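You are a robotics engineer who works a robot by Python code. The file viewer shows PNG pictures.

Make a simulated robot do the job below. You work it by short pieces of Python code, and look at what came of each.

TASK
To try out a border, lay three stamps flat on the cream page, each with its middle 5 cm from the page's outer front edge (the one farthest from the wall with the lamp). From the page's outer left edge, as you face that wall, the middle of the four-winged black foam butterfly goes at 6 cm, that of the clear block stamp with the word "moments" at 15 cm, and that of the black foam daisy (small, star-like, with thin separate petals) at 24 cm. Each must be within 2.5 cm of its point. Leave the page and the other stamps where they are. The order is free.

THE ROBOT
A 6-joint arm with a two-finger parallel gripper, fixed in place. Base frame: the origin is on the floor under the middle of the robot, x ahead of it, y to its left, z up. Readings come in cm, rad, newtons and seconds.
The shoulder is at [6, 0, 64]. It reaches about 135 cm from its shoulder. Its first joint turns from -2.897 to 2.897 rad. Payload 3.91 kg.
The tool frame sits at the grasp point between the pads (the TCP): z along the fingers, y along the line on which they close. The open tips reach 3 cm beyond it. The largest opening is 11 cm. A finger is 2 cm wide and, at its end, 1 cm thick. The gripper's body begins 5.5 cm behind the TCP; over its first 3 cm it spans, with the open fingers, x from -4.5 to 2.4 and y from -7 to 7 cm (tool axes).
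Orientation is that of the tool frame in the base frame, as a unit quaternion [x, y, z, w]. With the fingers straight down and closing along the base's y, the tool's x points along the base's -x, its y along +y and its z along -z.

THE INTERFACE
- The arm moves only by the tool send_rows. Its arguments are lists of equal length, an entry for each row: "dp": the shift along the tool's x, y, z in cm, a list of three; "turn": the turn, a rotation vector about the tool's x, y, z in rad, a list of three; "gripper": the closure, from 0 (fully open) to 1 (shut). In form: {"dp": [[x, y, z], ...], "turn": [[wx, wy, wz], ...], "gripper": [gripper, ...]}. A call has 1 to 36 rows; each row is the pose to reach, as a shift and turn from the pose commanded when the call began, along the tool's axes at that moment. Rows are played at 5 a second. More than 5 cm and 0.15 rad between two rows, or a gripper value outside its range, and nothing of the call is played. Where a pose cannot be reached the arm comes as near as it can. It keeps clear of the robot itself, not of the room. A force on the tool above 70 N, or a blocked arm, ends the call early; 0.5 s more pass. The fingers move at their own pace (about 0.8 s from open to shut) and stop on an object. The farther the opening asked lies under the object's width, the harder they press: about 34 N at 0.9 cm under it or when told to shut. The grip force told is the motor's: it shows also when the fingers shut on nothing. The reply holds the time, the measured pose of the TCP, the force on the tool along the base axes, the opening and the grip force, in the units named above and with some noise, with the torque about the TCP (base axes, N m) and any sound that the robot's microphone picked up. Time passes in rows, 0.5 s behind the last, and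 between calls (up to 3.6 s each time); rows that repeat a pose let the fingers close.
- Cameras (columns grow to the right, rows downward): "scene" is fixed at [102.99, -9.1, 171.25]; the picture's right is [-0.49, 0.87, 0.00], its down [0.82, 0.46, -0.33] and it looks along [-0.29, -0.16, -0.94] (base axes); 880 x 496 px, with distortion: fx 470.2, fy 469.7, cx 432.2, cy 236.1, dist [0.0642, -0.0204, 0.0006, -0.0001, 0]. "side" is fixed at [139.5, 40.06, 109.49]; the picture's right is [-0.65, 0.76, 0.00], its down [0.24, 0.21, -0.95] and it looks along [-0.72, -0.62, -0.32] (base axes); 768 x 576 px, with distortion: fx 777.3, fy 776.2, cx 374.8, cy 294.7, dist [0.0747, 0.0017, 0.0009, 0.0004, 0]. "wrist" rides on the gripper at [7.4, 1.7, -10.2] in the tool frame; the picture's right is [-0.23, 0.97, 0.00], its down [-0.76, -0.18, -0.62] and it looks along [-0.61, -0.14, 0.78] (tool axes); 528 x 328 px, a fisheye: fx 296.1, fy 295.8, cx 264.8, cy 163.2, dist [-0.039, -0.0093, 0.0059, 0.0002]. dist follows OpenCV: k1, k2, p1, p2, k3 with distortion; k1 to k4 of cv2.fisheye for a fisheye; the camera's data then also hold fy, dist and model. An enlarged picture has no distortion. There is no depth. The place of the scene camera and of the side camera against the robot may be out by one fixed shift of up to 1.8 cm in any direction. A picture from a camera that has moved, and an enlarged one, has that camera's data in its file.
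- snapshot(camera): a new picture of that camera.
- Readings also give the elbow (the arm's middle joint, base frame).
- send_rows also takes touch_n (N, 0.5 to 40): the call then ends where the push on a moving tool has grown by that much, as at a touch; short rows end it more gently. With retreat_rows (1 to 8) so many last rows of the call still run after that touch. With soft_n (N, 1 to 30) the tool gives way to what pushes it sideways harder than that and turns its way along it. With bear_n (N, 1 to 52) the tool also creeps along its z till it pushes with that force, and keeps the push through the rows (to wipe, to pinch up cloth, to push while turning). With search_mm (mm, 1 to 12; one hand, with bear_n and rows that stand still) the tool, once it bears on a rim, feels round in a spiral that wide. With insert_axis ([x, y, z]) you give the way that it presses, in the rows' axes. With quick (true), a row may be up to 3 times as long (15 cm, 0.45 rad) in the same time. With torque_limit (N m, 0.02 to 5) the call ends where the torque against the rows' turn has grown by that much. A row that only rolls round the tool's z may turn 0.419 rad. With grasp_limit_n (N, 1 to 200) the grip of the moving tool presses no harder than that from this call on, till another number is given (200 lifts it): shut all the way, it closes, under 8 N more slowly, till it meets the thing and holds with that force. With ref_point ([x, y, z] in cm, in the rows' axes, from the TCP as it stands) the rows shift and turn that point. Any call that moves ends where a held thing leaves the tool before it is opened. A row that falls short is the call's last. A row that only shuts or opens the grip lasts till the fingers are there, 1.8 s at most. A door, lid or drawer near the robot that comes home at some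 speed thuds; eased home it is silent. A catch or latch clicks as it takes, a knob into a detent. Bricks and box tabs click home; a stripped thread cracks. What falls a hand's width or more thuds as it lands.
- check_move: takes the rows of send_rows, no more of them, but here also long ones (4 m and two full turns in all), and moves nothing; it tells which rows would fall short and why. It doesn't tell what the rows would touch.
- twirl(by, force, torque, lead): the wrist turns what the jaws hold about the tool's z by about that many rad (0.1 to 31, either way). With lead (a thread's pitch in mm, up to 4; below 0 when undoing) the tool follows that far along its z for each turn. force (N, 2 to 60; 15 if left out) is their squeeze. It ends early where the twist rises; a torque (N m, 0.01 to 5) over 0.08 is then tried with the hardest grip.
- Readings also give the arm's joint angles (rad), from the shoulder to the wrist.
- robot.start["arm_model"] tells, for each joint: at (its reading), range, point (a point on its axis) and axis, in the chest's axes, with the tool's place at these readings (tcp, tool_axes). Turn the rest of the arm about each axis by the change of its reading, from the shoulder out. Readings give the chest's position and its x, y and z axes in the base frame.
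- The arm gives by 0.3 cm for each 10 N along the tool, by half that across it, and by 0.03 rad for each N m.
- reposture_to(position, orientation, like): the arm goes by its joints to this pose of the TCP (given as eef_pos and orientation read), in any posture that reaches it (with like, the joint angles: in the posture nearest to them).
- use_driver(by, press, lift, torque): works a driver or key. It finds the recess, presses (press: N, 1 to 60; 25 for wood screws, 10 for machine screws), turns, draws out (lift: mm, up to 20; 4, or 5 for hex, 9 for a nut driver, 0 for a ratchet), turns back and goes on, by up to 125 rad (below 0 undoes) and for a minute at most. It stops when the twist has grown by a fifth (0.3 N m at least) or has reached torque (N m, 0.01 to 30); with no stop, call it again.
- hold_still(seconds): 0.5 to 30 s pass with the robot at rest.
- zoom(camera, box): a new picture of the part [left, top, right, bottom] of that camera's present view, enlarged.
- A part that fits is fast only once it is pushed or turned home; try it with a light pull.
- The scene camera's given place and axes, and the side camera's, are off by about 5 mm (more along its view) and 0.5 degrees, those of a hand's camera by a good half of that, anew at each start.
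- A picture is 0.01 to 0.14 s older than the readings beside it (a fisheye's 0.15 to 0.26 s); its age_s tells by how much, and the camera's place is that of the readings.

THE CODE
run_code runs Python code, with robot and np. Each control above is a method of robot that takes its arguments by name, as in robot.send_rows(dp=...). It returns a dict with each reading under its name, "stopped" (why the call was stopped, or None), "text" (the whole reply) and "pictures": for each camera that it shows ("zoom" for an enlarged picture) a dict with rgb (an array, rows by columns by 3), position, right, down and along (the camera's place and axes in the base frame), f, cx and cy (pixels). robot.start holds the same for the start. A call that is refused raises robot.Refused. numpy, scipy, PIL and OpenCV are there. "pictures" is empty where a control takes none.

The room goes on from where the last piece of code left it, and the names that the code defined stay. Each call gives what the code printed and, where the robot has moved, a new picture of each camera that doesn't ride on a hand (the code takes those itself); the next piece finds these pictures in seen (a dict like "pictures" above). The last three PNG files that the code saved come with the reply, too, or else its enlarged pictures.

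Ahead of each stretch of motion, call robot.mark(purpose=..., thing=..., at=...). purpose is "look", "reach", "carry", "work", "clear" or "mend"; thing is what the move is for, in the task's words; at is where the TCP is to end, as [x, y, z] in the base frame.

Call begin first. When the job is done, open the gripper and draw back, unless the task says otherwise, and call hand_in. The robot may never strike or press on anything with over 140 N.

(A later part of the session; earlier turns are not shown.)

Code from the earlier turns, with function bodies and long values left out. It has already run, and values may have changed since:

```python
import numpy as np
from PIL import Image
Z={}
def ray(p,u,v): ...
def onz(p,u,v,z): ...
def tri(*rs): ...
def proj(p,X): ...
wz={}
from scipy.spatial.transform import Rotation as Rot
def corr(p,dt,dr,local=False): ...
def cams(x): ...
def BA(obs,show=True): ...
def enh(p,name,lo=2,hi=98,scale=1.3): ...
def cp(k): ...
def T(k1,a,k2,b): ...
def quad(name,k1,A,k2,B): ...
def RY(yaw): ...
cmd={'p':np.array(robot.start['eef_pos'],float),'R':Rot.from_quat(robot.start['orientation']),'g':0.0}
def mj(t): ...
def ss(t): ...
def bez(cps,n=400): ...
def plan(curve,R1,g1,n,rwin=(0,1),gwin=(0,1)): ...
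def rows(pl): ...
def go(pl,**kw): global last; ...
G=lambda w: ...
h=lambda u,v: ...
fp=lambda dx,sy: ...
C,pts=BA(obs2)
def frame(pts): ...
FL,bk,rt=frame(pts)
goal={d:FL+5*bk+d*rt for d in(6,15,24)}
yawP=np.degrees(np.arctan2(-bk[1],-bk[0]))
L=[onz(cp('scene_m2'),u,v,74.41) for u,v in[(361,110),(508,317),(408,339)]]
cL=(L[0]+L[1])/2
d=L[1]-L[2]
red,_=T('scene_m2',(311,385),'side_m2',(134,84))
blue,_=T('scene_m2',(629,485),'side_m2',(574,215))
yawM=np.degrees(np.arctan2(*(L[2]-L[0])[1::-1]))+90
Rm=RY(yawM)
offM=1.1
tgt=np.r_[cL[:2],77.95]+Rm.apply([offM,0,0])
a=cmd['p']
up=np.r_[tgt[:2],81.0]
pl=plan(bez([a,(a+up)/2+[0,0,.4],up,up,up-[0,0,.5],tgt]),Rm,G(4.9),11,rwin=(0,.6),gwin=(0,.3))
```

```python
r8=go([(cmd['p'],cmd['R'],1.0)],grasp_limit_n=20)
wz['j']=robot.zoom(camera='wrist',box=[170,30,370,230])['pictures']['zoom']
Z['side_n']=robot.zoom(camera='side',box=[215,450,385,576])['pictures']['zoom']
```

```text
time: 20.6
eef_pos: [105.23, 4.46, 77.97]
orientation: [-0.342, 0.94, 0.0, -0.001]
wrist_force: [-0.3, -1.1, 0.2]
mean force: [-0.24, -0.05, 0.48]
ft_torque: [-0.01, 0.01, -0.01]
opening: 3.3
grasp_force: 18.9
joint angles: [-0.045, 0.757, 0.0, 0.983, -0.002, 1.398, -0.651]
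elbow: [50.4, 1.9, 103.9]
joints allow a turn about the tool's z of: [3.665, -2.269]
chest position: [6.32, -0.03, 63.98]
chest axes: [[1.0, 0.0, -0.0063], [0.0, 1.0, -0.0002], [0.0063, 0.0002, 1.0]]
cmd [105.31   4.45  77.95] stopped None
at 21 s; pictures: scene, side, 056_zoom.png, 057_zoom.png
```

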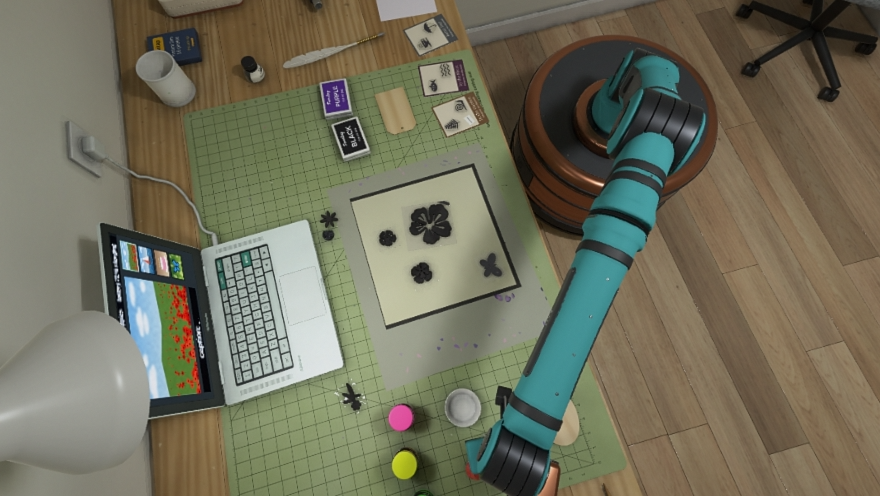

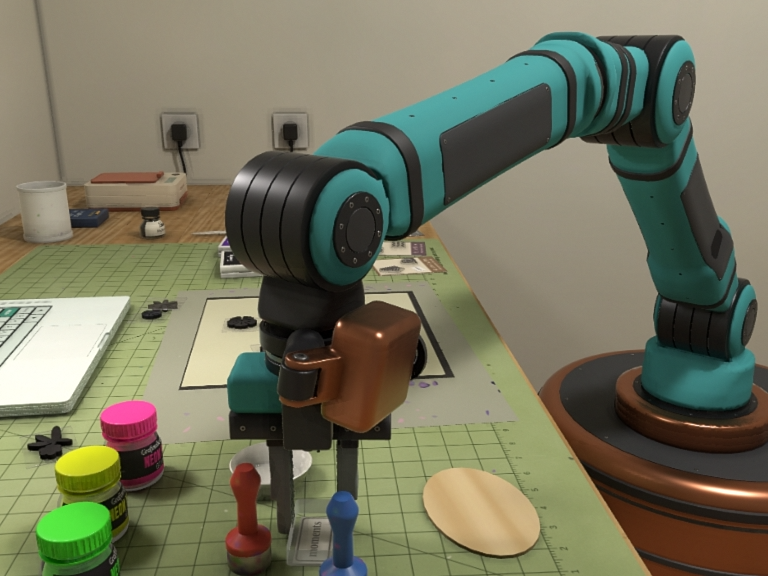

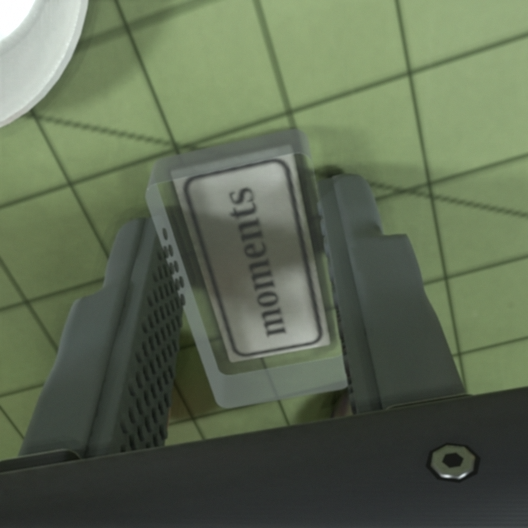

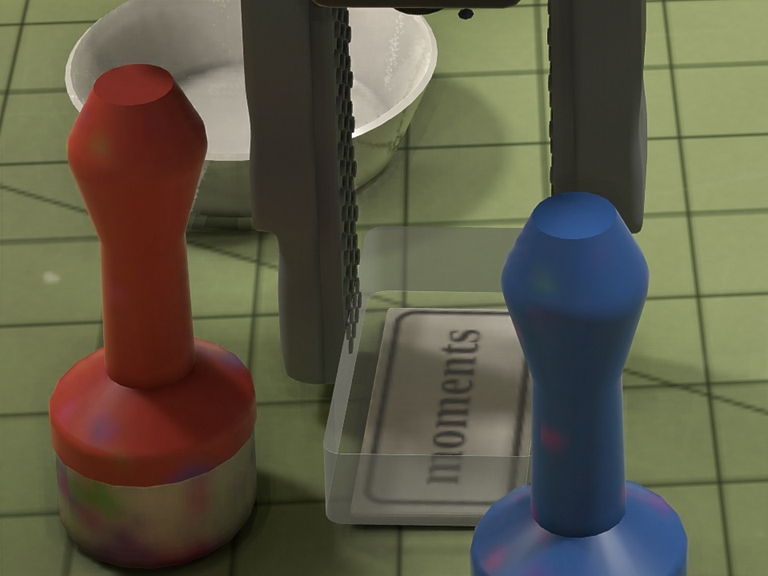

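```python
tgt=np.r_[goal[15][:2],78.04]+RY(yawP).apply([1.15,0,0])
robot.mark(purpose='carry',thing='clear block stamp "moments"',at=tgt.tolist())
a=cmd['p']
pl=plan(bez([a,a+[0,0,8],a+[-2,-1,9],tgt+[2,1,8],tgt+[0,0,7],tgt+[0,0,.5]]),RY(yawP),1.0,20,rwin=(.2,.85))
pl[-1]=(tgt+[0,0,.4],pl[-1][1],1.0)
pl+=[(tgt+[0,0,.13],pl[-1][1],1.0),(tgt,pl[-1][1],1.0)]
print(np.array([p[0] for p in pl]))
r9=go(pl)
Z['side_o']=robot.zoom(camera='side',box=[320,280,470,390])['pictures']['zoom']
wz['k']=robot.zoom(camera='wrist',box=[170,30,370,230])['pictures']['zoom']
```

```text
[[105.31   4.45  78.27]
 [105.28   4.44  79.21]
 [105.06   4.3   80.72]
 [104.13   3.74  82.5 ]
 [102.24   2.56  83.85]
 [ 99.75   1.    84.69]
 [ 96.88  -0.81  85.21]
 [ 93.75  -2.8   85.52]
 [ 90.44  -4.89  85.66]
 [ 87.05  -7.04  85.67]
 [ 83.66  -9.19  85.56]
 [ 80.36 -11.29  85.34]
 [ 77.23 -13.27  84.98]
 [ 74.36 -15.08  84.48]
 [ 71.84 -16.67  83.77]
 [ 69.81 -17.94  82.73]
 [ 68.55 -18.71  81.26]
 [ 68.17 -18.93  79.79]
 [ 68.12 -18.96  78.86]
 [ 68.12 -18.96  78.44]
 [ 68.12 -18.96  78.17]
 [ 68.12 -18.96  78.04]]
time: 25.4
eef_pos: [68.08, -19.22, 78.21]
orientation: [-0.398, 0.917, 0.002, -0.002]
wrist_force: [0.5, 0.0, -1.4]
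ft_torque: [0.01, -0.01, -0.04]
opening: 3.3
grasp_force: 18.9
joint angles: [0.298, 0.173, 0.0, 1.908, 0.002, 1.063, -1.119]
elbow: [20.08, -4.27, 121.53]
joints allow a turn about the tool's z of: [4.014, -1.745]
chest position: [6.25, -0.03, 63.94]
chest axes: [[1.0, 0.0, -0.0037], [0.0, 1.0, 0.0008], [0.0037, -0.0008, 1.0]]
cmd [ 68.12 -18.96  78.04] stopped None
at 25 s; pictures: scene, side, 060_zoom.png, 061_zoom.png
```

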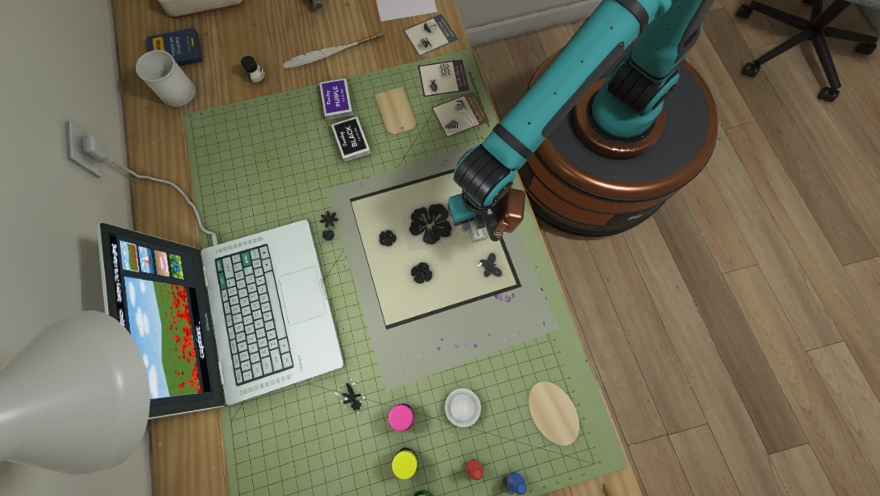

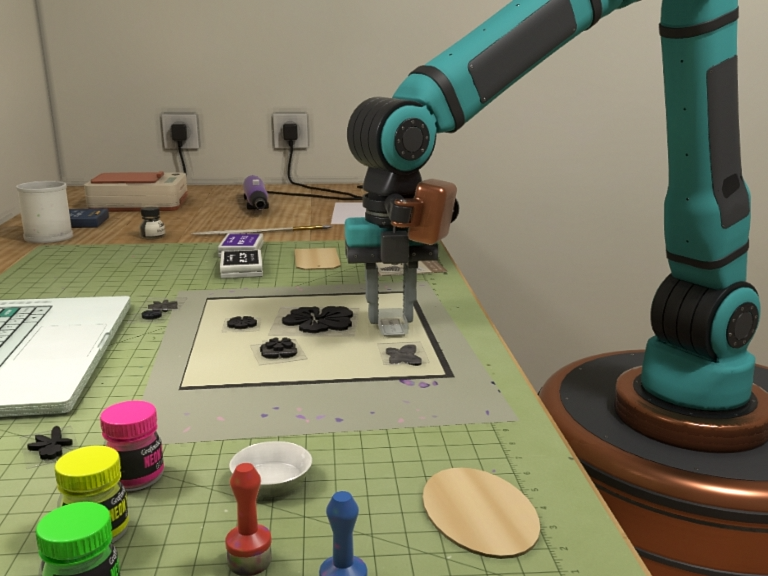

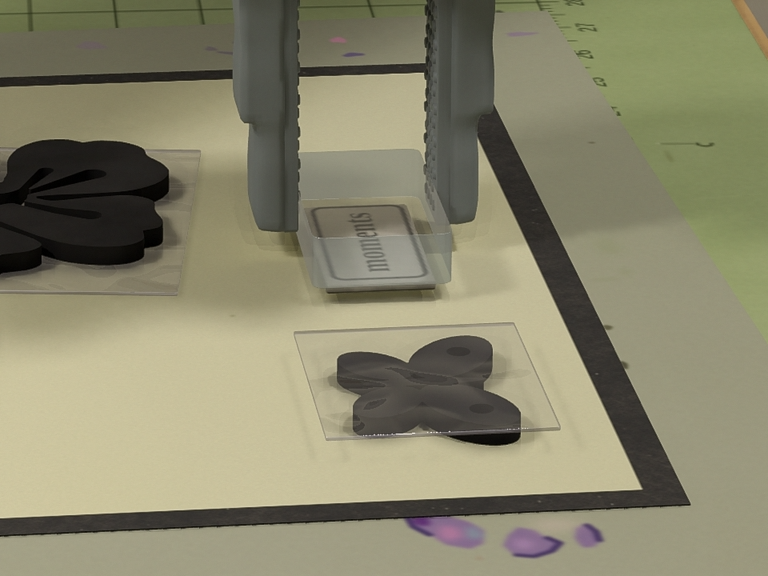

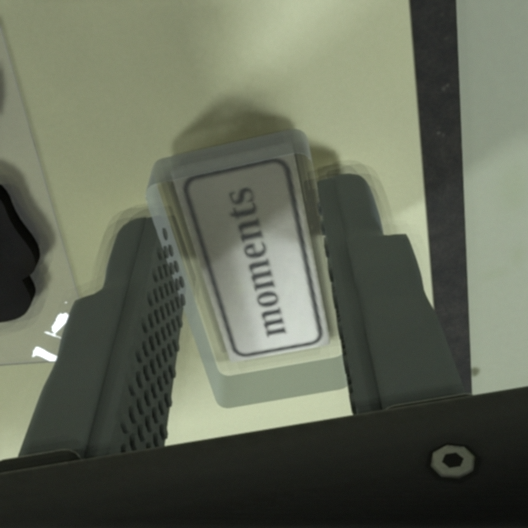

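```python
p=cmd['p']+[0.03,0.15,-.22]
robot.mark(purpose='carry',thing='clear block stamp "moments"',at=p.tolist())
r10=go([(p,cmd['R'],1.0)],touch_n=3)
robot.mark(purpose='clear',thing='clear block stamp "moments"',at=(p+[0,0,3]).tolist())
r10=go([(cmd['p'],cmd['R'],G(4.9))])
cD=np.mean([pts['D%d'%i] for i in range(4)],0);RD=RY(129.6)
tgt=np.r_[cD[:2],80.3]+RD.apply([.6,0,0]);print(cD,tgt)
robot.mark(purpose='reach',thing='black foam daisy',at=[tgt[0],tgt[1],77.5])
a=cmd['p']
pl=plan(bez([a,a+[0,0,7],a+[0,0,8],tgt+[0,0,5],tgt+[0,0,4],tgt]),RD,G(6.3),16,rwin=(.2,.9),gwin=(.3,.8))
r11=go(pl)
Z['side_q']=robot.zoom(camera='side',box=[110,255,220,340])['pictures']['zoom']
wz['l']=robot.zoom(camera='wrist',box=[170,30,370,230])['pictures']['zoom']
Z['scene_q']=robot.zoom(camera='scene',box=[295,190,365,260])['pictures']['zoom']
Image.fromarray(Z['side_q']['rgb']).save('a.png')
Image.fromarray(wz['l']['rgb']).resize((1056,1056),Image.LANCZOS).save('b.png')
Image.fromarray(Z['scene_q']['rgb']).save('c.png')
```

```text
time: 26.2
eef_pos: [68.11, -18.98, 78.1]
orientation: [-0.398, 0.917, 0.002, -0.002]
wrist_force: [-0.4, 0.0, 0.7]
ft_torque: [-0.03, 0.01, 0.0]
opening: 3.3
grasp_force: 19.2
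joint angles: [0.297, 0.173, 0.0, 1.911, 0.002, 1.059, -1.117]
elbow: [20.08, -4.27, 121.53]
joints allow a turn about the tool's z of: [4.014, -1.745]
chest position: [6.24, -0.03, 63.94]
chest axes: [[1.0, 0.0, -0.0035], [0.0, 1.0, 0.0008], [0.0035, -0.0008, 1.0]]
cmd [ 68.15 -18.81  77.82] stopped None
time: 26.7
eef_pos: [68.15, -18.96, 78.05]
orientation: [-0.399, 0.917, 0.002, -0.003]
wrist_force: [0.3, -0.2, 0.4]
mean force: [0.18, 0.14, 0.5]
ft_torque: [0.02, 0.02, 0.01]
opening: 4.9
grasp_force: 0.1
joint angles: [0.297, 0.175, 0.0, 1.909, 0.002, 1.061, -1.117]
elbow: [20.4, -4.36, 121.47]
joints allow a turn about the tool's z of: [4.014, -1.745]
chest position: [6.25, -0.03, 63.94]
chest axes: [[1.0, 0.0, -0.0036], [0.0, 1.0, 0.0008], [0.0036, -0.0008, 1.0]]
cmd [ 68.15 -18.81  77.82] stopped None
[ 82.59 -47.57  74.69] [ 82.13 -47.95  80.3 ]
time: 31.1
eef_pos: [82.14, -47.94, 80.17]
orientation: [-0.34, 0.94, 0.0, -0.001]
wrist_force: [-0.4, -0.8, 0.3]
ft_torque: [0.01, 0.03, -0.01]
opening: 6.31
grasp_force: 0.0
joint angles: [0.562, 0.564, 0.0, 1.281, 0.0, 1.293, -1.255]
elbow: [36.08, -18.83, 111.94]
joints allow a turn about the tool's z of: [4.189, -1.745]
chest position: [6.36, -0.09, 63.92]
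chest axes: [[1.0, 0.0, -0.0049], [0.0, 1.0, 0.0024], [0.0049, -0.0024, 1.0]]
cmd [ 82.13 -47.95  80.3 ] stopped None
at 31 s; pictures: scene, side, a.png, b.png, c.png
```

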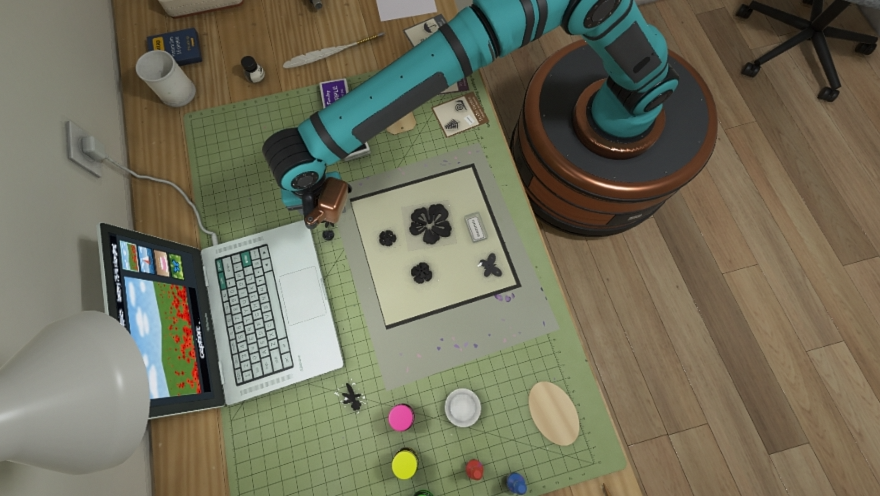

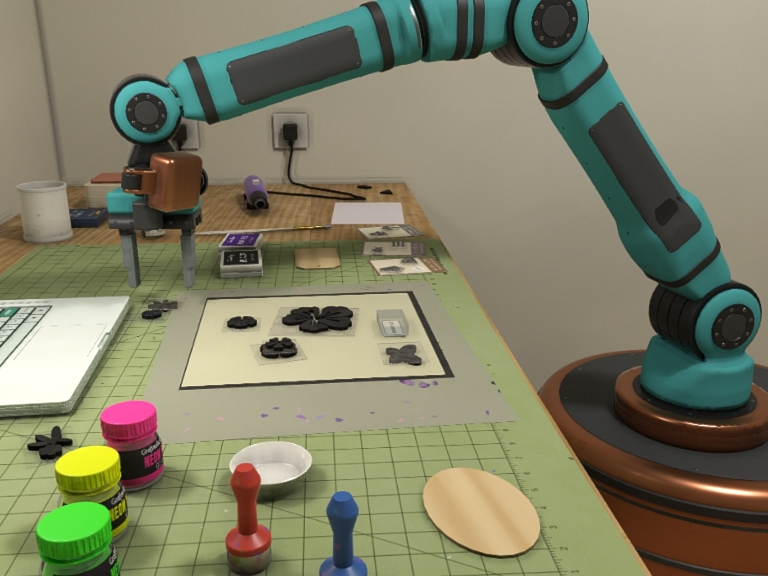

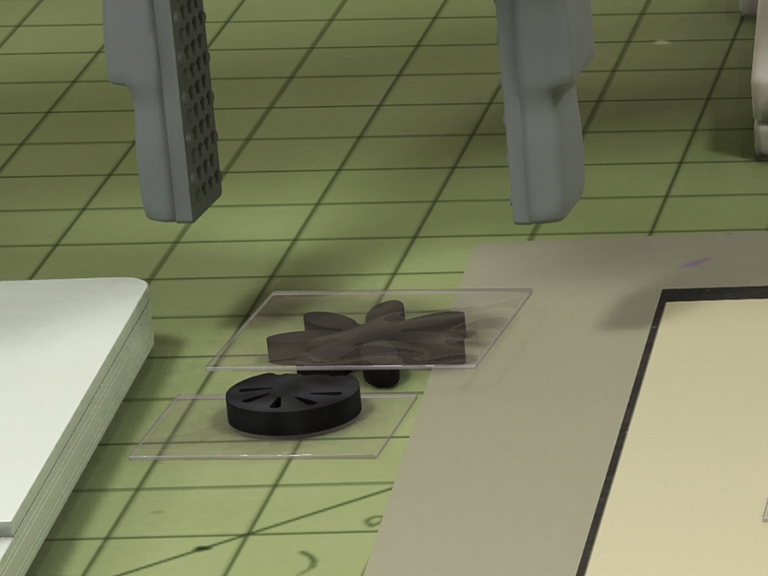

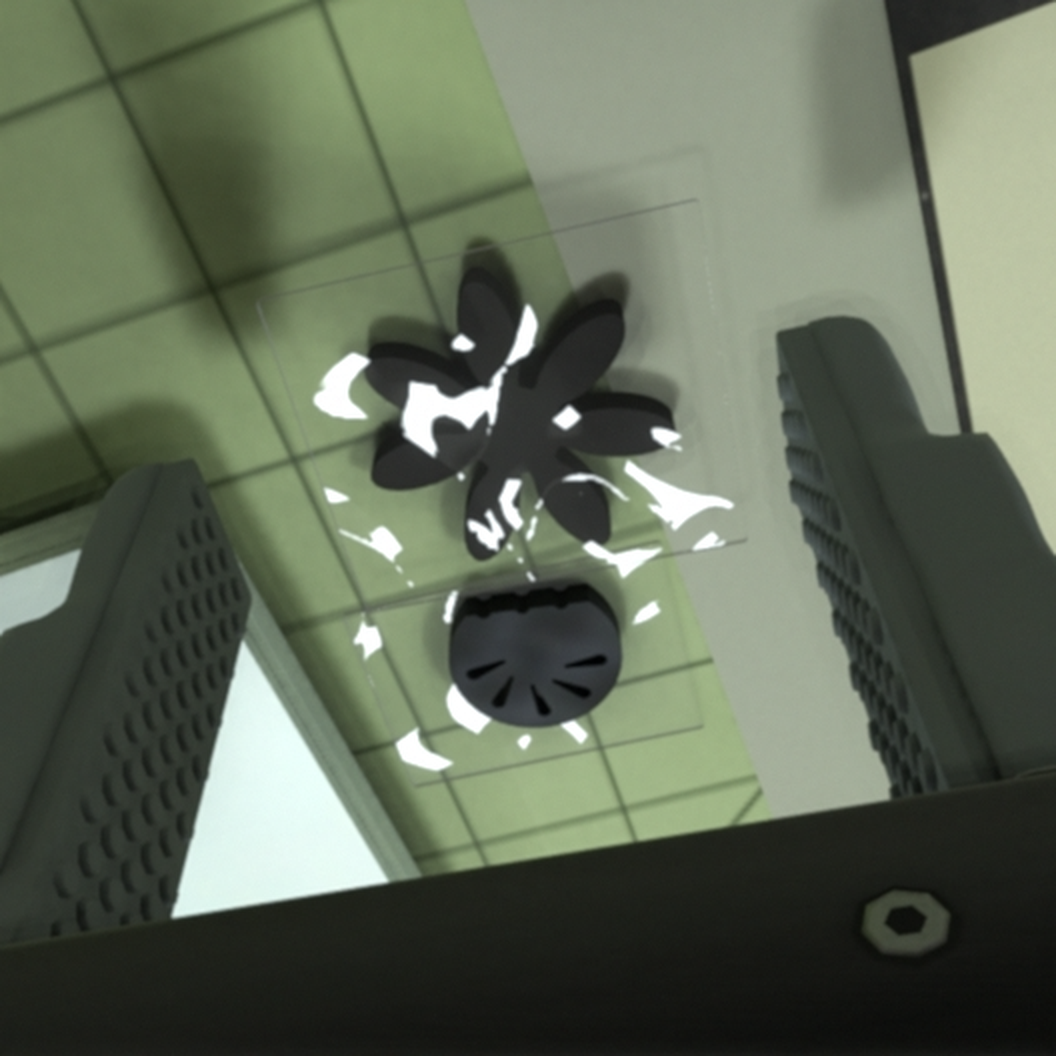

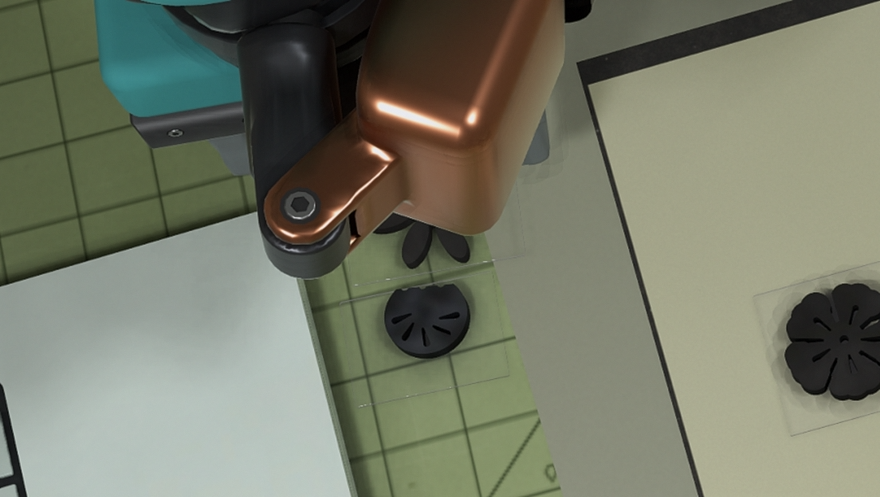

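```python
t3=np.array(r11['eef_pos']);R3=Rot.from_quat(r11['orientation'])
cw=corr(wz['l'],*C['wrist']);loc={}
for n,a,b in [('D0',(273,291),(257,302)),('D1',(531,289),(696,199)),('D2',(474,367),(747,539)),('tip-,-',(192,222),(251,598)),('tip-,+',(221,193),(194,459)),('cream',(665,302),(909,56)),('S3',(130,457),(417,786)),('S2',(377,456),(703,726))]:
    X,e=tri(ray(cp('side_q'),*a),ray(cw,*h(*b)));loc[n]=X;print(n,X,np.round(e[0],2),R3.inv().apply(X-t3))
for i in range(4):print(R3.inv().apply(pts['D%d'%i]-t3))
zs=loc['D0'][2]
# laptop's edges in the wrist picture (top edge) 
for u,v in [(245,640),(388,880),(80,549),(0,575)]:print('lap top',R3.inv().apply(onz(cw,*h(u,v),zs+1.0)-t3))
for u,v in [(255,590),(420,872),(100,500),(0,530)]:print('lap bottom',R3.inv().apply(onz(cw,*h(u,v),zs-.45)-t3))
for u,v in [(175,196),(195,195),(210,200),(220,212),(224,228),(240,300)]:print('lap scene',R3.inv().apply(onz(cp('scene_d'),u,v,75.7)-t3))
for u,v in [(230,225),(243,260),(297,490)]:print('lap scene bottom',R3.inv().apply(onz(cp('scene_d'),u,v,74.3)-t3))
```

```text
D0 [ 82.57 -50.94  74.71] 0.08 [ 1.58 -2.59  5.46]
D1 [ 79.1  -46.81  74.81] 0.1 [1.6  2.81 5.36]
D2 [ 82.73 -43.76  74.77] 0.09 [-3.13  2.83  5.39]
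tip-,- [ 85.05 -49.74  77.08] 0.05 [-1.09 -3.25  3.09]
tip-,+ [ 83.56 -50.97  77.07] 0.06 [ 0.84 -3.24  3.1 ]
cream [ 76.81 -45.36  74.28] 0.11 [2.44 5.39 5.89]
S3 [ 89.32 -45.76  74.22] 0.06 [-6.92 -2.93  5.94]
S2 [ 86.15 -42.25  74.22] 0.06 [-6.73  1.8   5.94]
[ 1.77 -2.72  5.51]
[1.73 2.69 5.41]
[-2.95  2.7   5.45]
[-2.94 -2.68  5.54]
lap top [-2.52 -4.01  4.45]
lap top [-7.44 -3.42  4.45]
lap top [-0.65 -5.61  4.46]
lap top [-0.78 -6.8   4.46]
lap bottom [-2.64 -4.13  5.9 ]
lap bottom [-8.77 -3.33  5.89]
lap bottom [-0.73 -5.72  5.91]
lap bottom [-0.85 -7.29  5.91]
lap scene [-0.36 -5.32  4.47]
lap scene [-0.42 -4.89  4.47]
lap scene [-0.6  -4.58  4.47]
lap scene [-0.92 -4.39  4.47]
lap scene [-1.31 -4.34  4.46]
lap scene [-3.05 -4.15  4.46]
lap scene bottom [-0.68 -4.5   5.87]
lap scene bottom [-1.56 -4.29  5.86]
lap scene bottom [-7.12 -3.65  5.85]
at 31 s; pictures: none, as the robot has not moved
```

```python
tgt=cmd['p']+RD.apply([.15,.15,0]);tgt[2]=77.42
robot.mark(purpose='reach',thing='black foam daisy',at=tgt.tolist())
pl=plan(bez([cmd['p'],tgt+[0,0,2.2],tgt+[0,0,1.5],tgt]),RD,G(6.3),7)
r12=go(pl,touch_n=3)
Z['side_r']=robot.zoom(camera='side',box=[110,255,220,340])['pictures']['zoom']
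wz['m']=robot.zoom(camera='wrist',box=[170,30,370,230])['pictures']['zoom']
Image.fromarray(Z['side_r']['rgb']).save('a.png')
Image.fromarray(wz['m']['rgb']).resize((1056,1056),Image.LANCZOS).save('b.png')
```

```text
time: 33.1
eef_pos: [81.99, -47.98, 77.43]
orientation: [-0.34, 0.94, 0.0, -0.001]
wrist_force: [-0.7, 0.8, 0.4]
ft_torque: [0.01, 0.03, 0.01]
opening: 6.31
grasp_force: 0.0
joint angles: [0.564, 0.571, 0.0, 1.321, 0.0, 1.246, -1.257]
elbow: [36.46, -19.17, 111.42]
joints allow a turn about the tool's z of: [4.189, -1.745]
chest position: [6.36, -0.1, 63.92]
chest axes: [[1.0, 0.0, -0.0049], [0.0, 1.0, 0.0025], [0.0049, -0.0025, 1.0]]
cmd [ 81.92 -47.93  77.42] stopped None
at 33 s; pictures: scene, side, a.png, b.png
```

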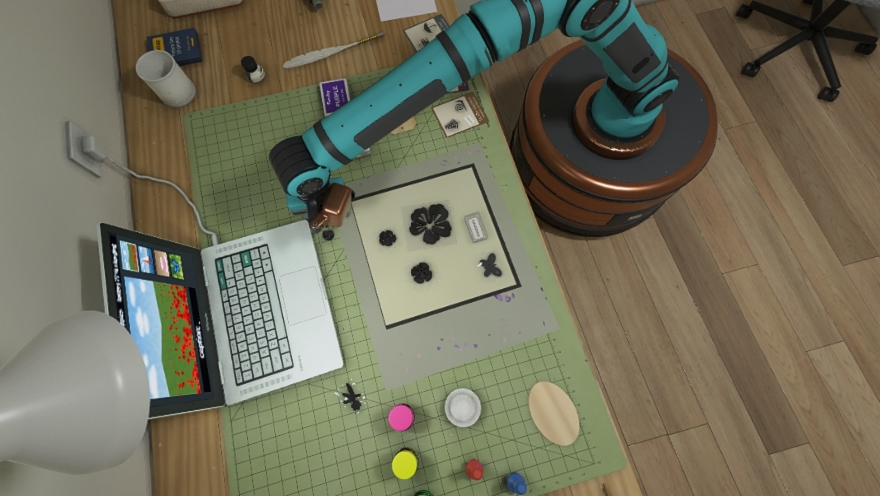

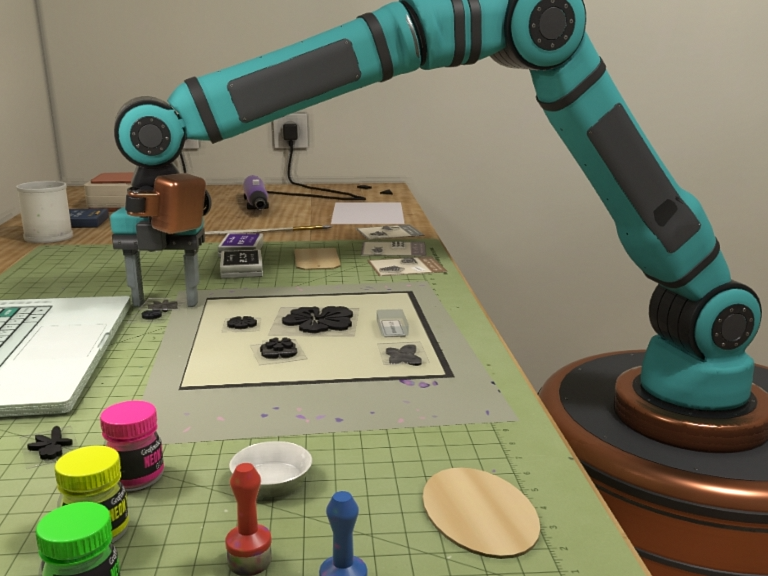

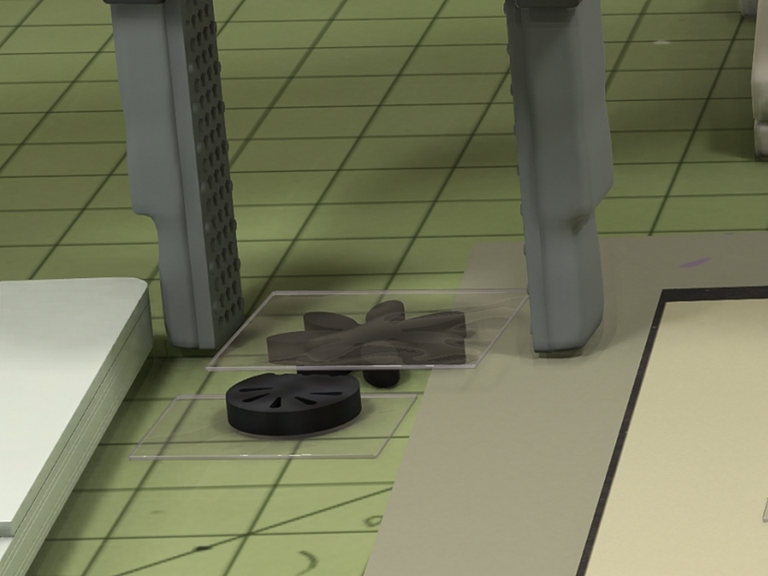

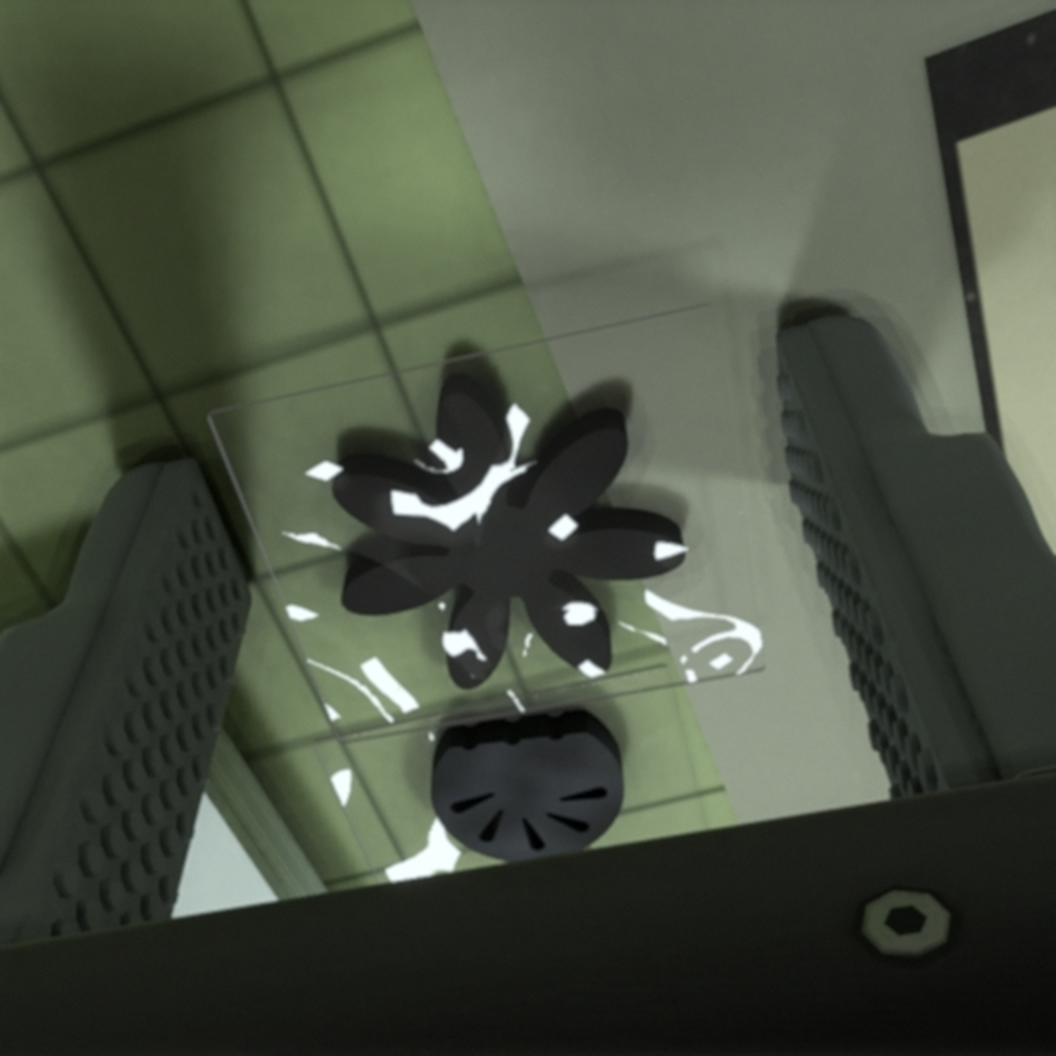

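```python
r13=go([(cmd['p'],cmd['R'],1.0)],grasp_limit_n=10)
Z['side_s']=robot.zoom(camera='side',box=[110,255,220,340])['pictures']['zoom']
wz['n']=robot.zoom(camera='wrist',box=[170,30,370,230])['pictures']['zoom']
```

```text
time: 34.3
eef_pos: [82.0, -47.98, 77.42]
orientation: [-0.34, 0.941, 0.003, -0.001]
wrist_force: [1.1, 1.1, 0.0]
mean force: [-0.07, 0.13, 0.59]
ft_torque: [0.01, 0.07, 0.02]
opening: 5.38
grasp_force: 8.2
joint angles: [0.564, 0.572, 0.0, 1.318, 0.002, 1.25, -1.258]
elbow: [36.42, -19.29, 111.46]
joints allow a turn about the tool's z of: [4.189, -1.745]
chest position: [6.36, -0.09, 63.92]
chest axes: [[1.0, 0.0001, -0.0048], [-0.0001, 1.0, 0.0024], [0.0048, -0.0024, 1.0]]
cmd [ 81.92 -47.93  77.42] stopped None
at 34 s; pictures: scene, side, 075_zoom.png, 076_zoom.png
```

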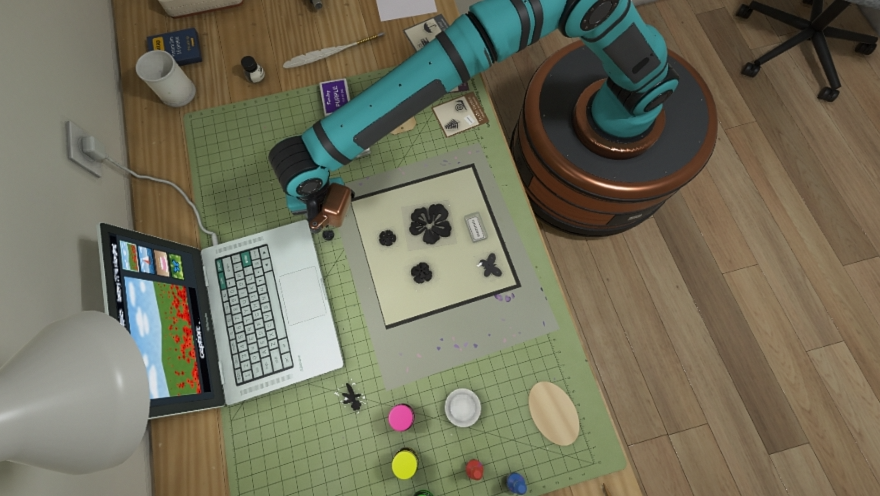

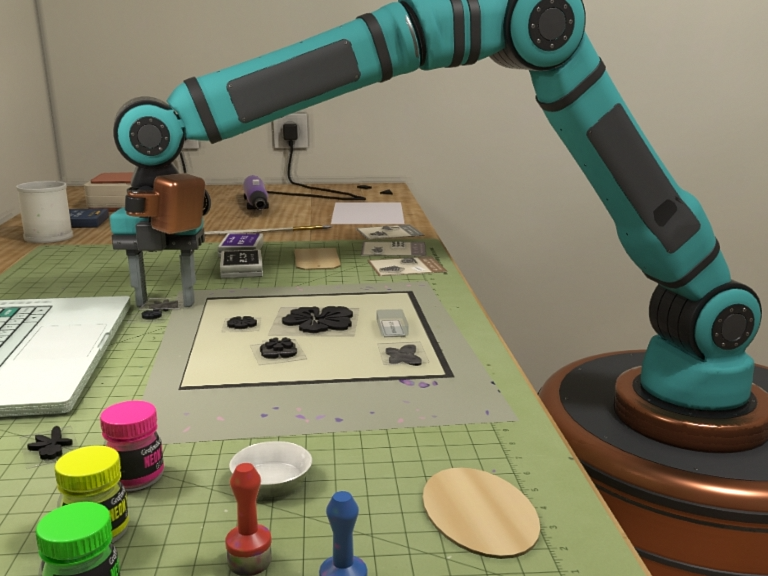

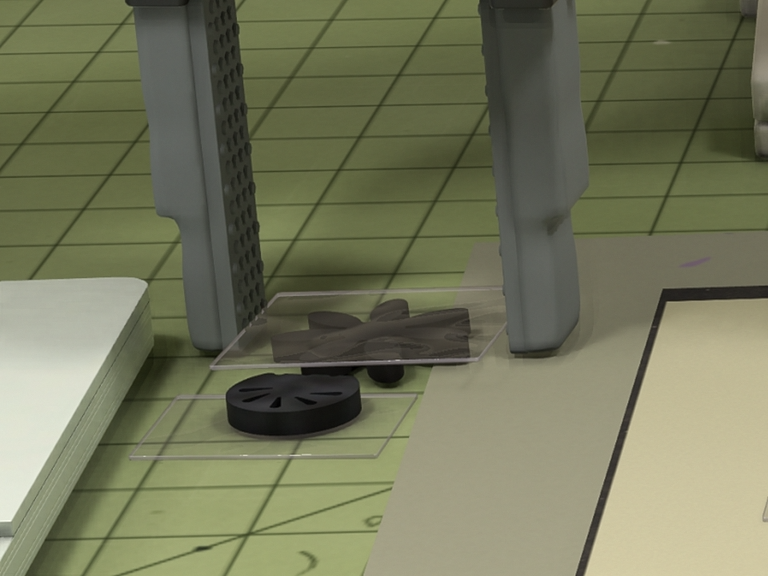

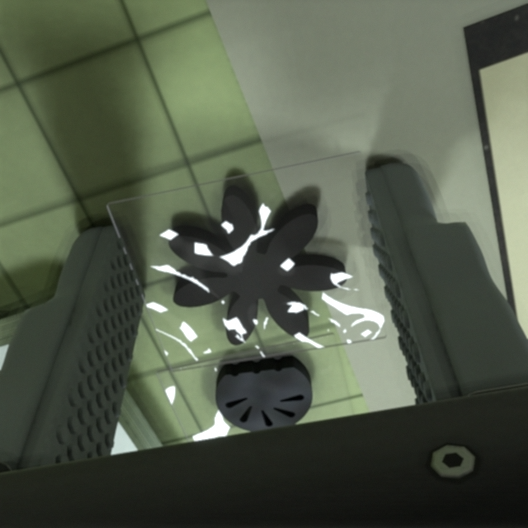

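```python
def pg(X):return np.array([(X-FL)@rt,(X-FL)@bk,X[2]])
for a,b in [((478,124),(477,211)),((499,244),(467,279)),((365,265),(259,276)),((347,143),(288,209))]:
    X,e=T('scene_p',a,'side_p',b);print(pg(X),round(e,2))
for u,v in[(474,147),(486,205),(455,136)]:print('petal',pg(onz(cp('scene_p'),u,v,74.9)))
Z['scene_t']=robot.zoom(camera='scene',box=[400,170,530,300])['pictures']['zoom']
```

```text
[23.43  8.43 74.38] 0.01
[13.22  9.96 74.28] 0.08
[14.76 20.59 74.28] 0.01
[25.09 19.08 74.3 ] 0.06
petal [21.41  9.44 74.9 ]
petal [16.42 10.09 74.9 ]
petal [22.79 10.6  74.9 ]
at 34 s; pictures: 078_zoom.png
```

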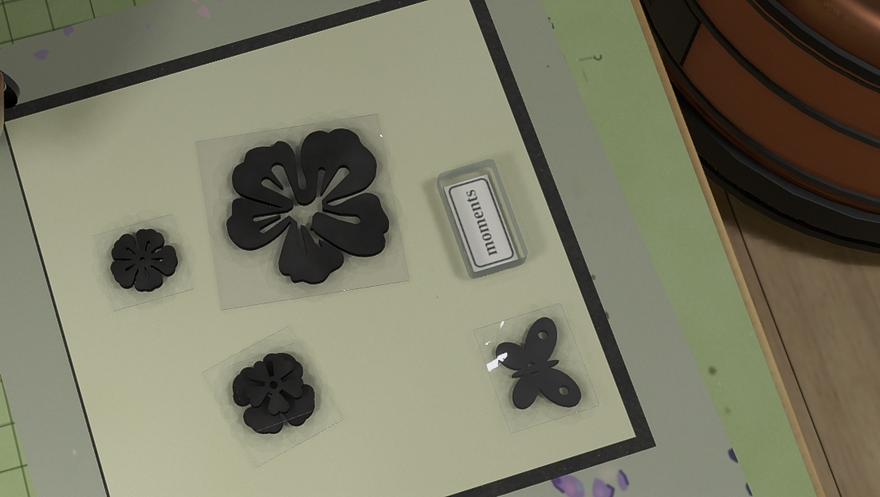

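```python
tgt=np.r_[(goal[24]+.1*rt-.1*bk)[:2],77.5]+RY(yawP).apply([.9,0,0])
robot.mark(purpose='carry',thing='black foam daisy',at=tgt.tolist())
a=cmd['p']
pl=plan(bez([a,a+[0,0,6],a+[0,0,7],tgt+[0,0,7],tgt+[0,0,6],tgt+[0,0,.5]]),RY(yawP),1.0,17,rwin=(.2,.85))
pl[-1]=(tgt+[0,0,.4],pl[-1][1],1.0)
pl+=[(tgt+[0,0,.13],pl[-1][1],1.0),(tgt,pl[-1][1],1.0)]
r14=go(pl)
Z['side_u']=robot.zoom(camera='side',box=[330,265,440,345])['pictures']['zoom']
wz['o']=robot.zoom(camera='wrist',box=[170,30,370,230])['pictures']['zoom']
```

```text
time: 38.5
eef_pos: [62.01, -25.49, 77.57]
orientation: [-0.399, 0.917, 0.002, -0.001]
wrist_force: [0.5, 0.1, -0.4]
ft_torque: [-0.01, 0.02, -0.01]
opening: 5.38
grasp_force: 8.9
joint angles: [0.428, 0.124, 0.0, 1.981, 0.003, 1.038, -1.248]
elbow: [16.78, -4.79, 122.17]
joints allow a turn about the tool's z of: [4.189, -1.745]
chest position: [6.29, -0.07, 63.96]
chest axes: [[1.0, 0.0, -0.0033], [0.0, 1.0, 0.0011], [0.0033, -0.0011, 1.0]]
cmd [ 62.   -25.36  77.5 ] stopped None
at 38 s; pictures: scene, side, 080_zoom.png, 081_zoom.png
```

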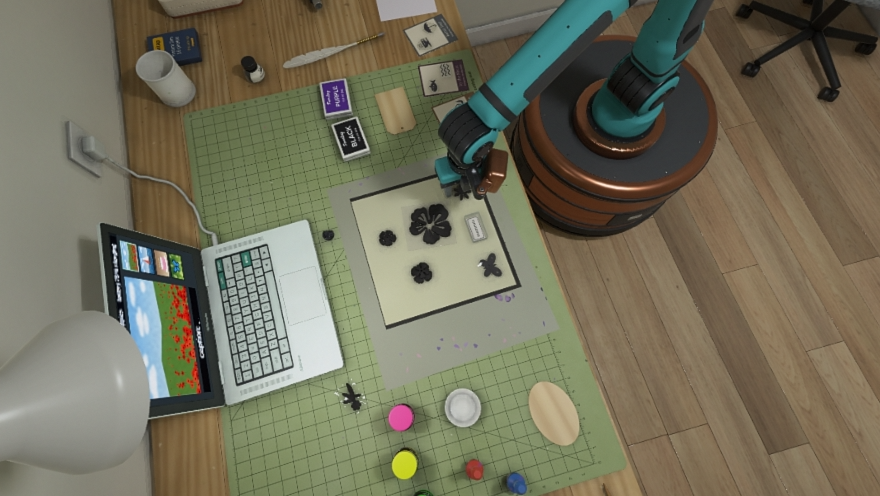

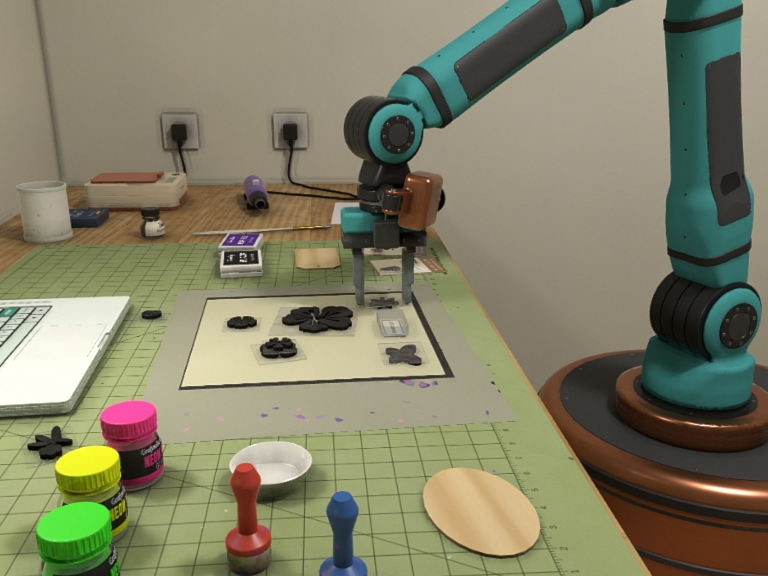

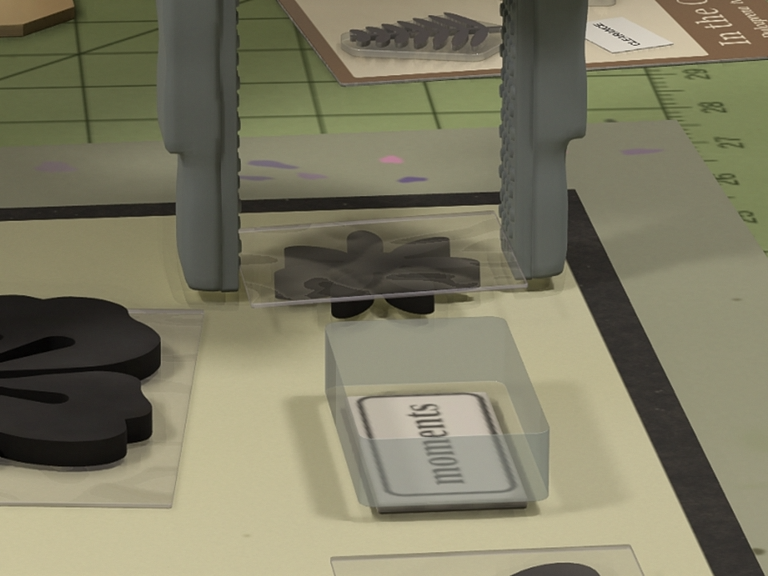

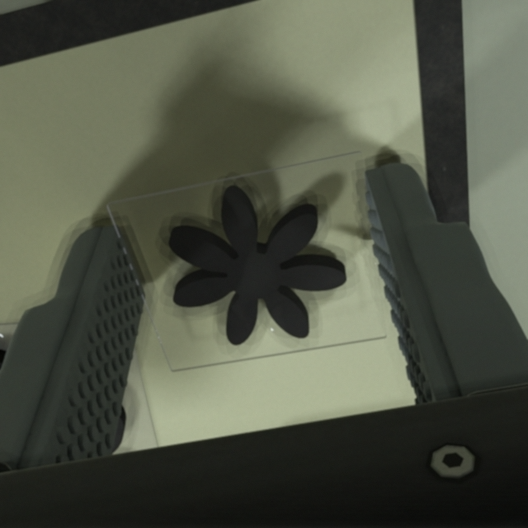

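```python
p=cmd['p']-[0,0,.07]
end=p+[0,0,17]-8*bk
robot.mark(purpose='clear',thing='black foam daisy',at=end.tolist())
r15=go([(p,cmd['R'],1.0),(p,cmd['R'],G(6.5))])
a=cmd['p']
r16=go(plan(bez([a,a+[0,0,8],a+[0,0,13]-2*bk,end]),cmd['R'],0.0,10,gwin=(.35,.9)))
Z['scene_v']=robot.zoom(camera='scene',box=[330,155,540,335])['pictures']['zoom']
Z['scene_w']=robot.zoom(camera='scene',box=[420,160,540,300])['pictures']['zoom']
Z['side_w']=robot.zoom(camera='side',box=[330,280,470,385])['pictures']['zoom']
```

```text
time: 39.6
eef_pos: [62.15, -25.43, 77.5]
orientation: [-0.399, 0.917, 0.002, -0.001]
wrist_force: [-0.3, 0.7, 0.7]
ft_torque: [0.0, -0.07, 0.04]
opening: 6.54
grasp_force: 0.1
joint angles: [0.428, 0.126, 0.0, 1.983, 0.003, 1.037, -1.248]
elbow: [16.8, -5.12, 122.29]
joints allow a turn about the tool's z of: [4.189, -1.745]
chest position: [6.29, -0.07, 63.96]
chest axes: [[1.0, 0.0, -0.0032], [0.0, 1.0, 0.001], [0.0032, -0.001, 1.0]]
cmd [ 62.   -25.36  77.43] stopped None
time: 42.0
eef_pos: [56.14, -19.99, 94.56]
orientation: [-0.399, 0.917, 0.001, 0.0]
wrist_force: [0.7, -0.6, -0.2]
ft_torque: [0.0, 0.02, 0.0]
opening: 10.92
grasp_force: 0.0
joint angles: [0.38, -0.086, 0.0, 1.892, 0.002, 1.335, -1.201]
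elbow: [5.68, 0.18, 123.69]
joints allow a turn about the tool's z of: [4.189, -1.745]
chest position: [6.24, -0.04, 63.96]
chest axes: [[1.0, 0.0, -0.0024], [0.0, 1.0, 0.0006], [0.0024, -0.0006, 1.0]]
cmd [ 56.15 -19.9   94.43] stopped None
at 42 s; pictures: scene, side, 085_zoom.png, 086_zoom.png, 087_zoom.png
```

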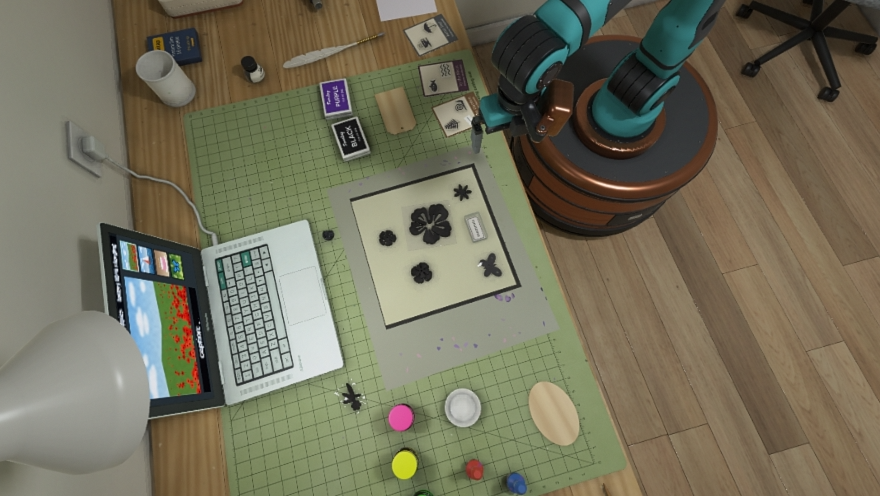

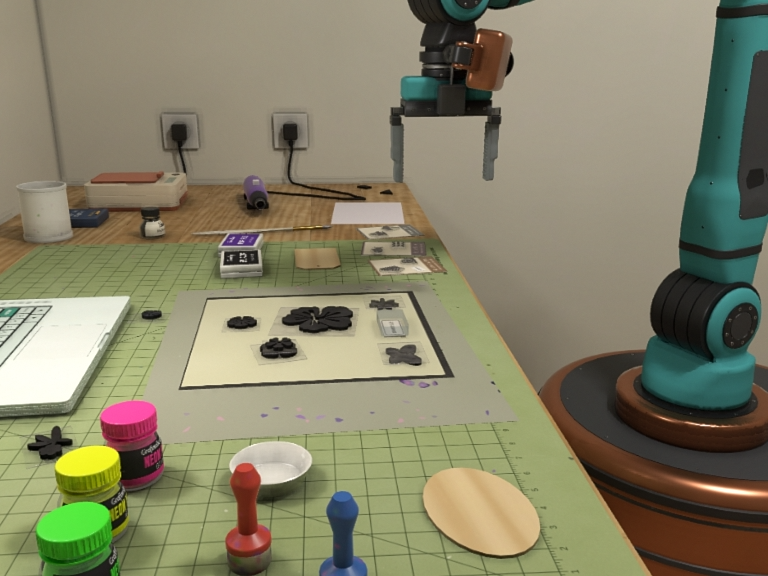

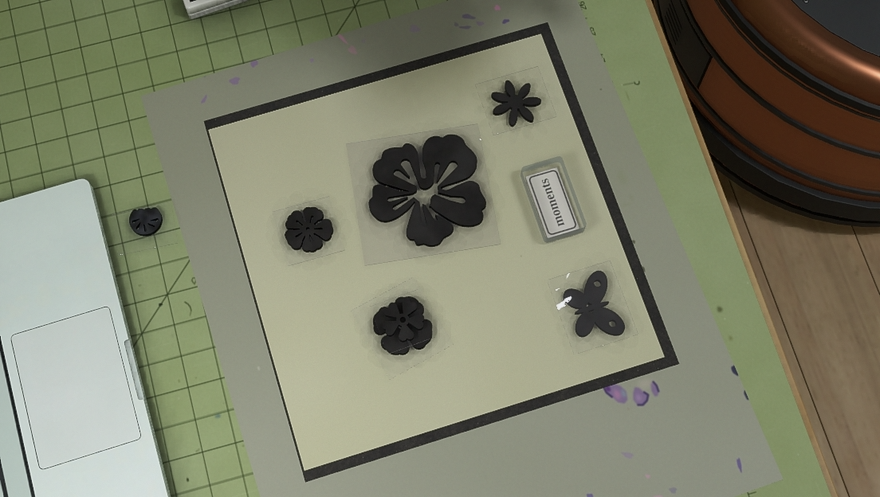

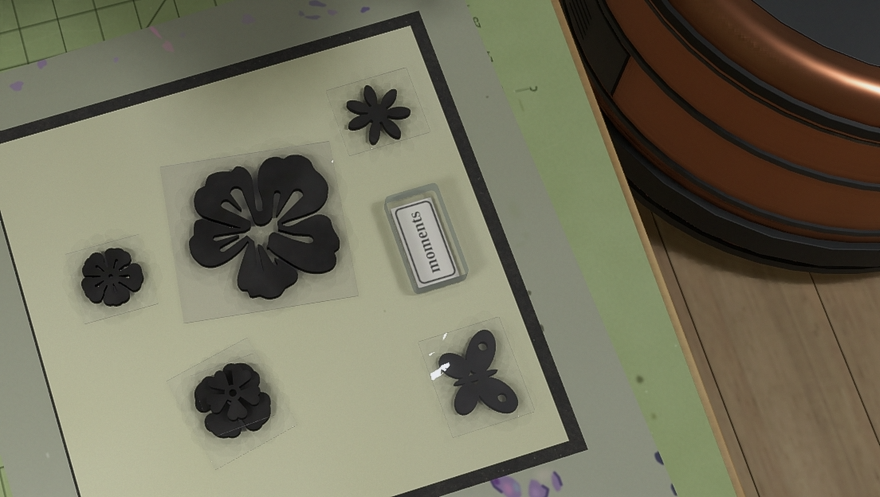

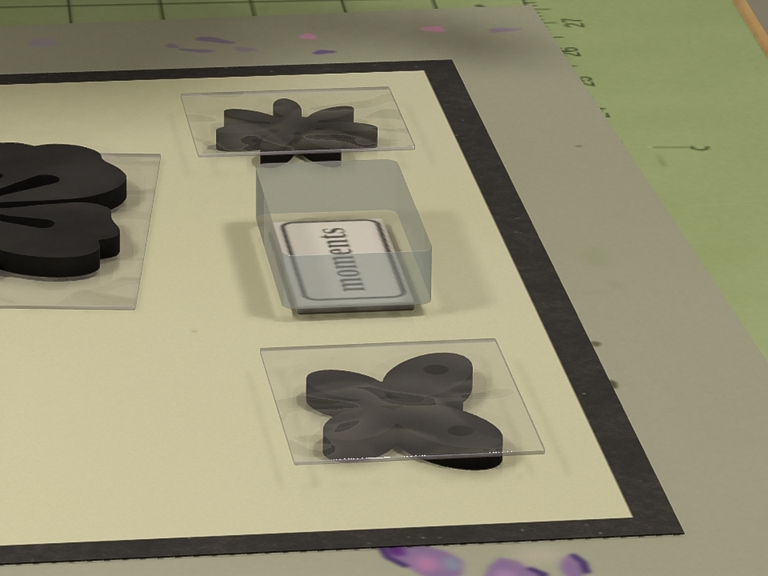

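```python
print('corners',pg(onz(cp('scene_w'),587,449,74.25)),pg(onz(cp('scene_w'),419,11,74.25)))
for n,A,B in [('butterfly',[(419,341),(502,317),(534,414),(450,438)],[(261,349),(495,339),(544,451),(295,463)]),('daisy',[(327,90),(408,68),(430,133),(348,156)],[(181,94),(388,87),(414,149),(198,156)])]:
    Q=np.array([pg(T('scene_w',a,'side_w',b)[0]) for a,b in zip(A,B)]);print(n,Q.mean(0),Q[:,2])
print('moments',pg(onz(cp('scene_w'),425.5,243,74.5)))
```

```text
corners [-0.03  0.06 74.25] [30.48 -0.05 74.25]
butterfly [ 5.99  4.94 74.87] [74.84 74.92 74.93 74.81]
daisy [24.26  4.92 74.84] [74.84 74.9  74.82 74.8 ]
moments [15.09  4.93 74.5 ]
at 42 s; pictures: none, as the robot has not moved
```

Request:
hand_in()

```text
Handed in.
```

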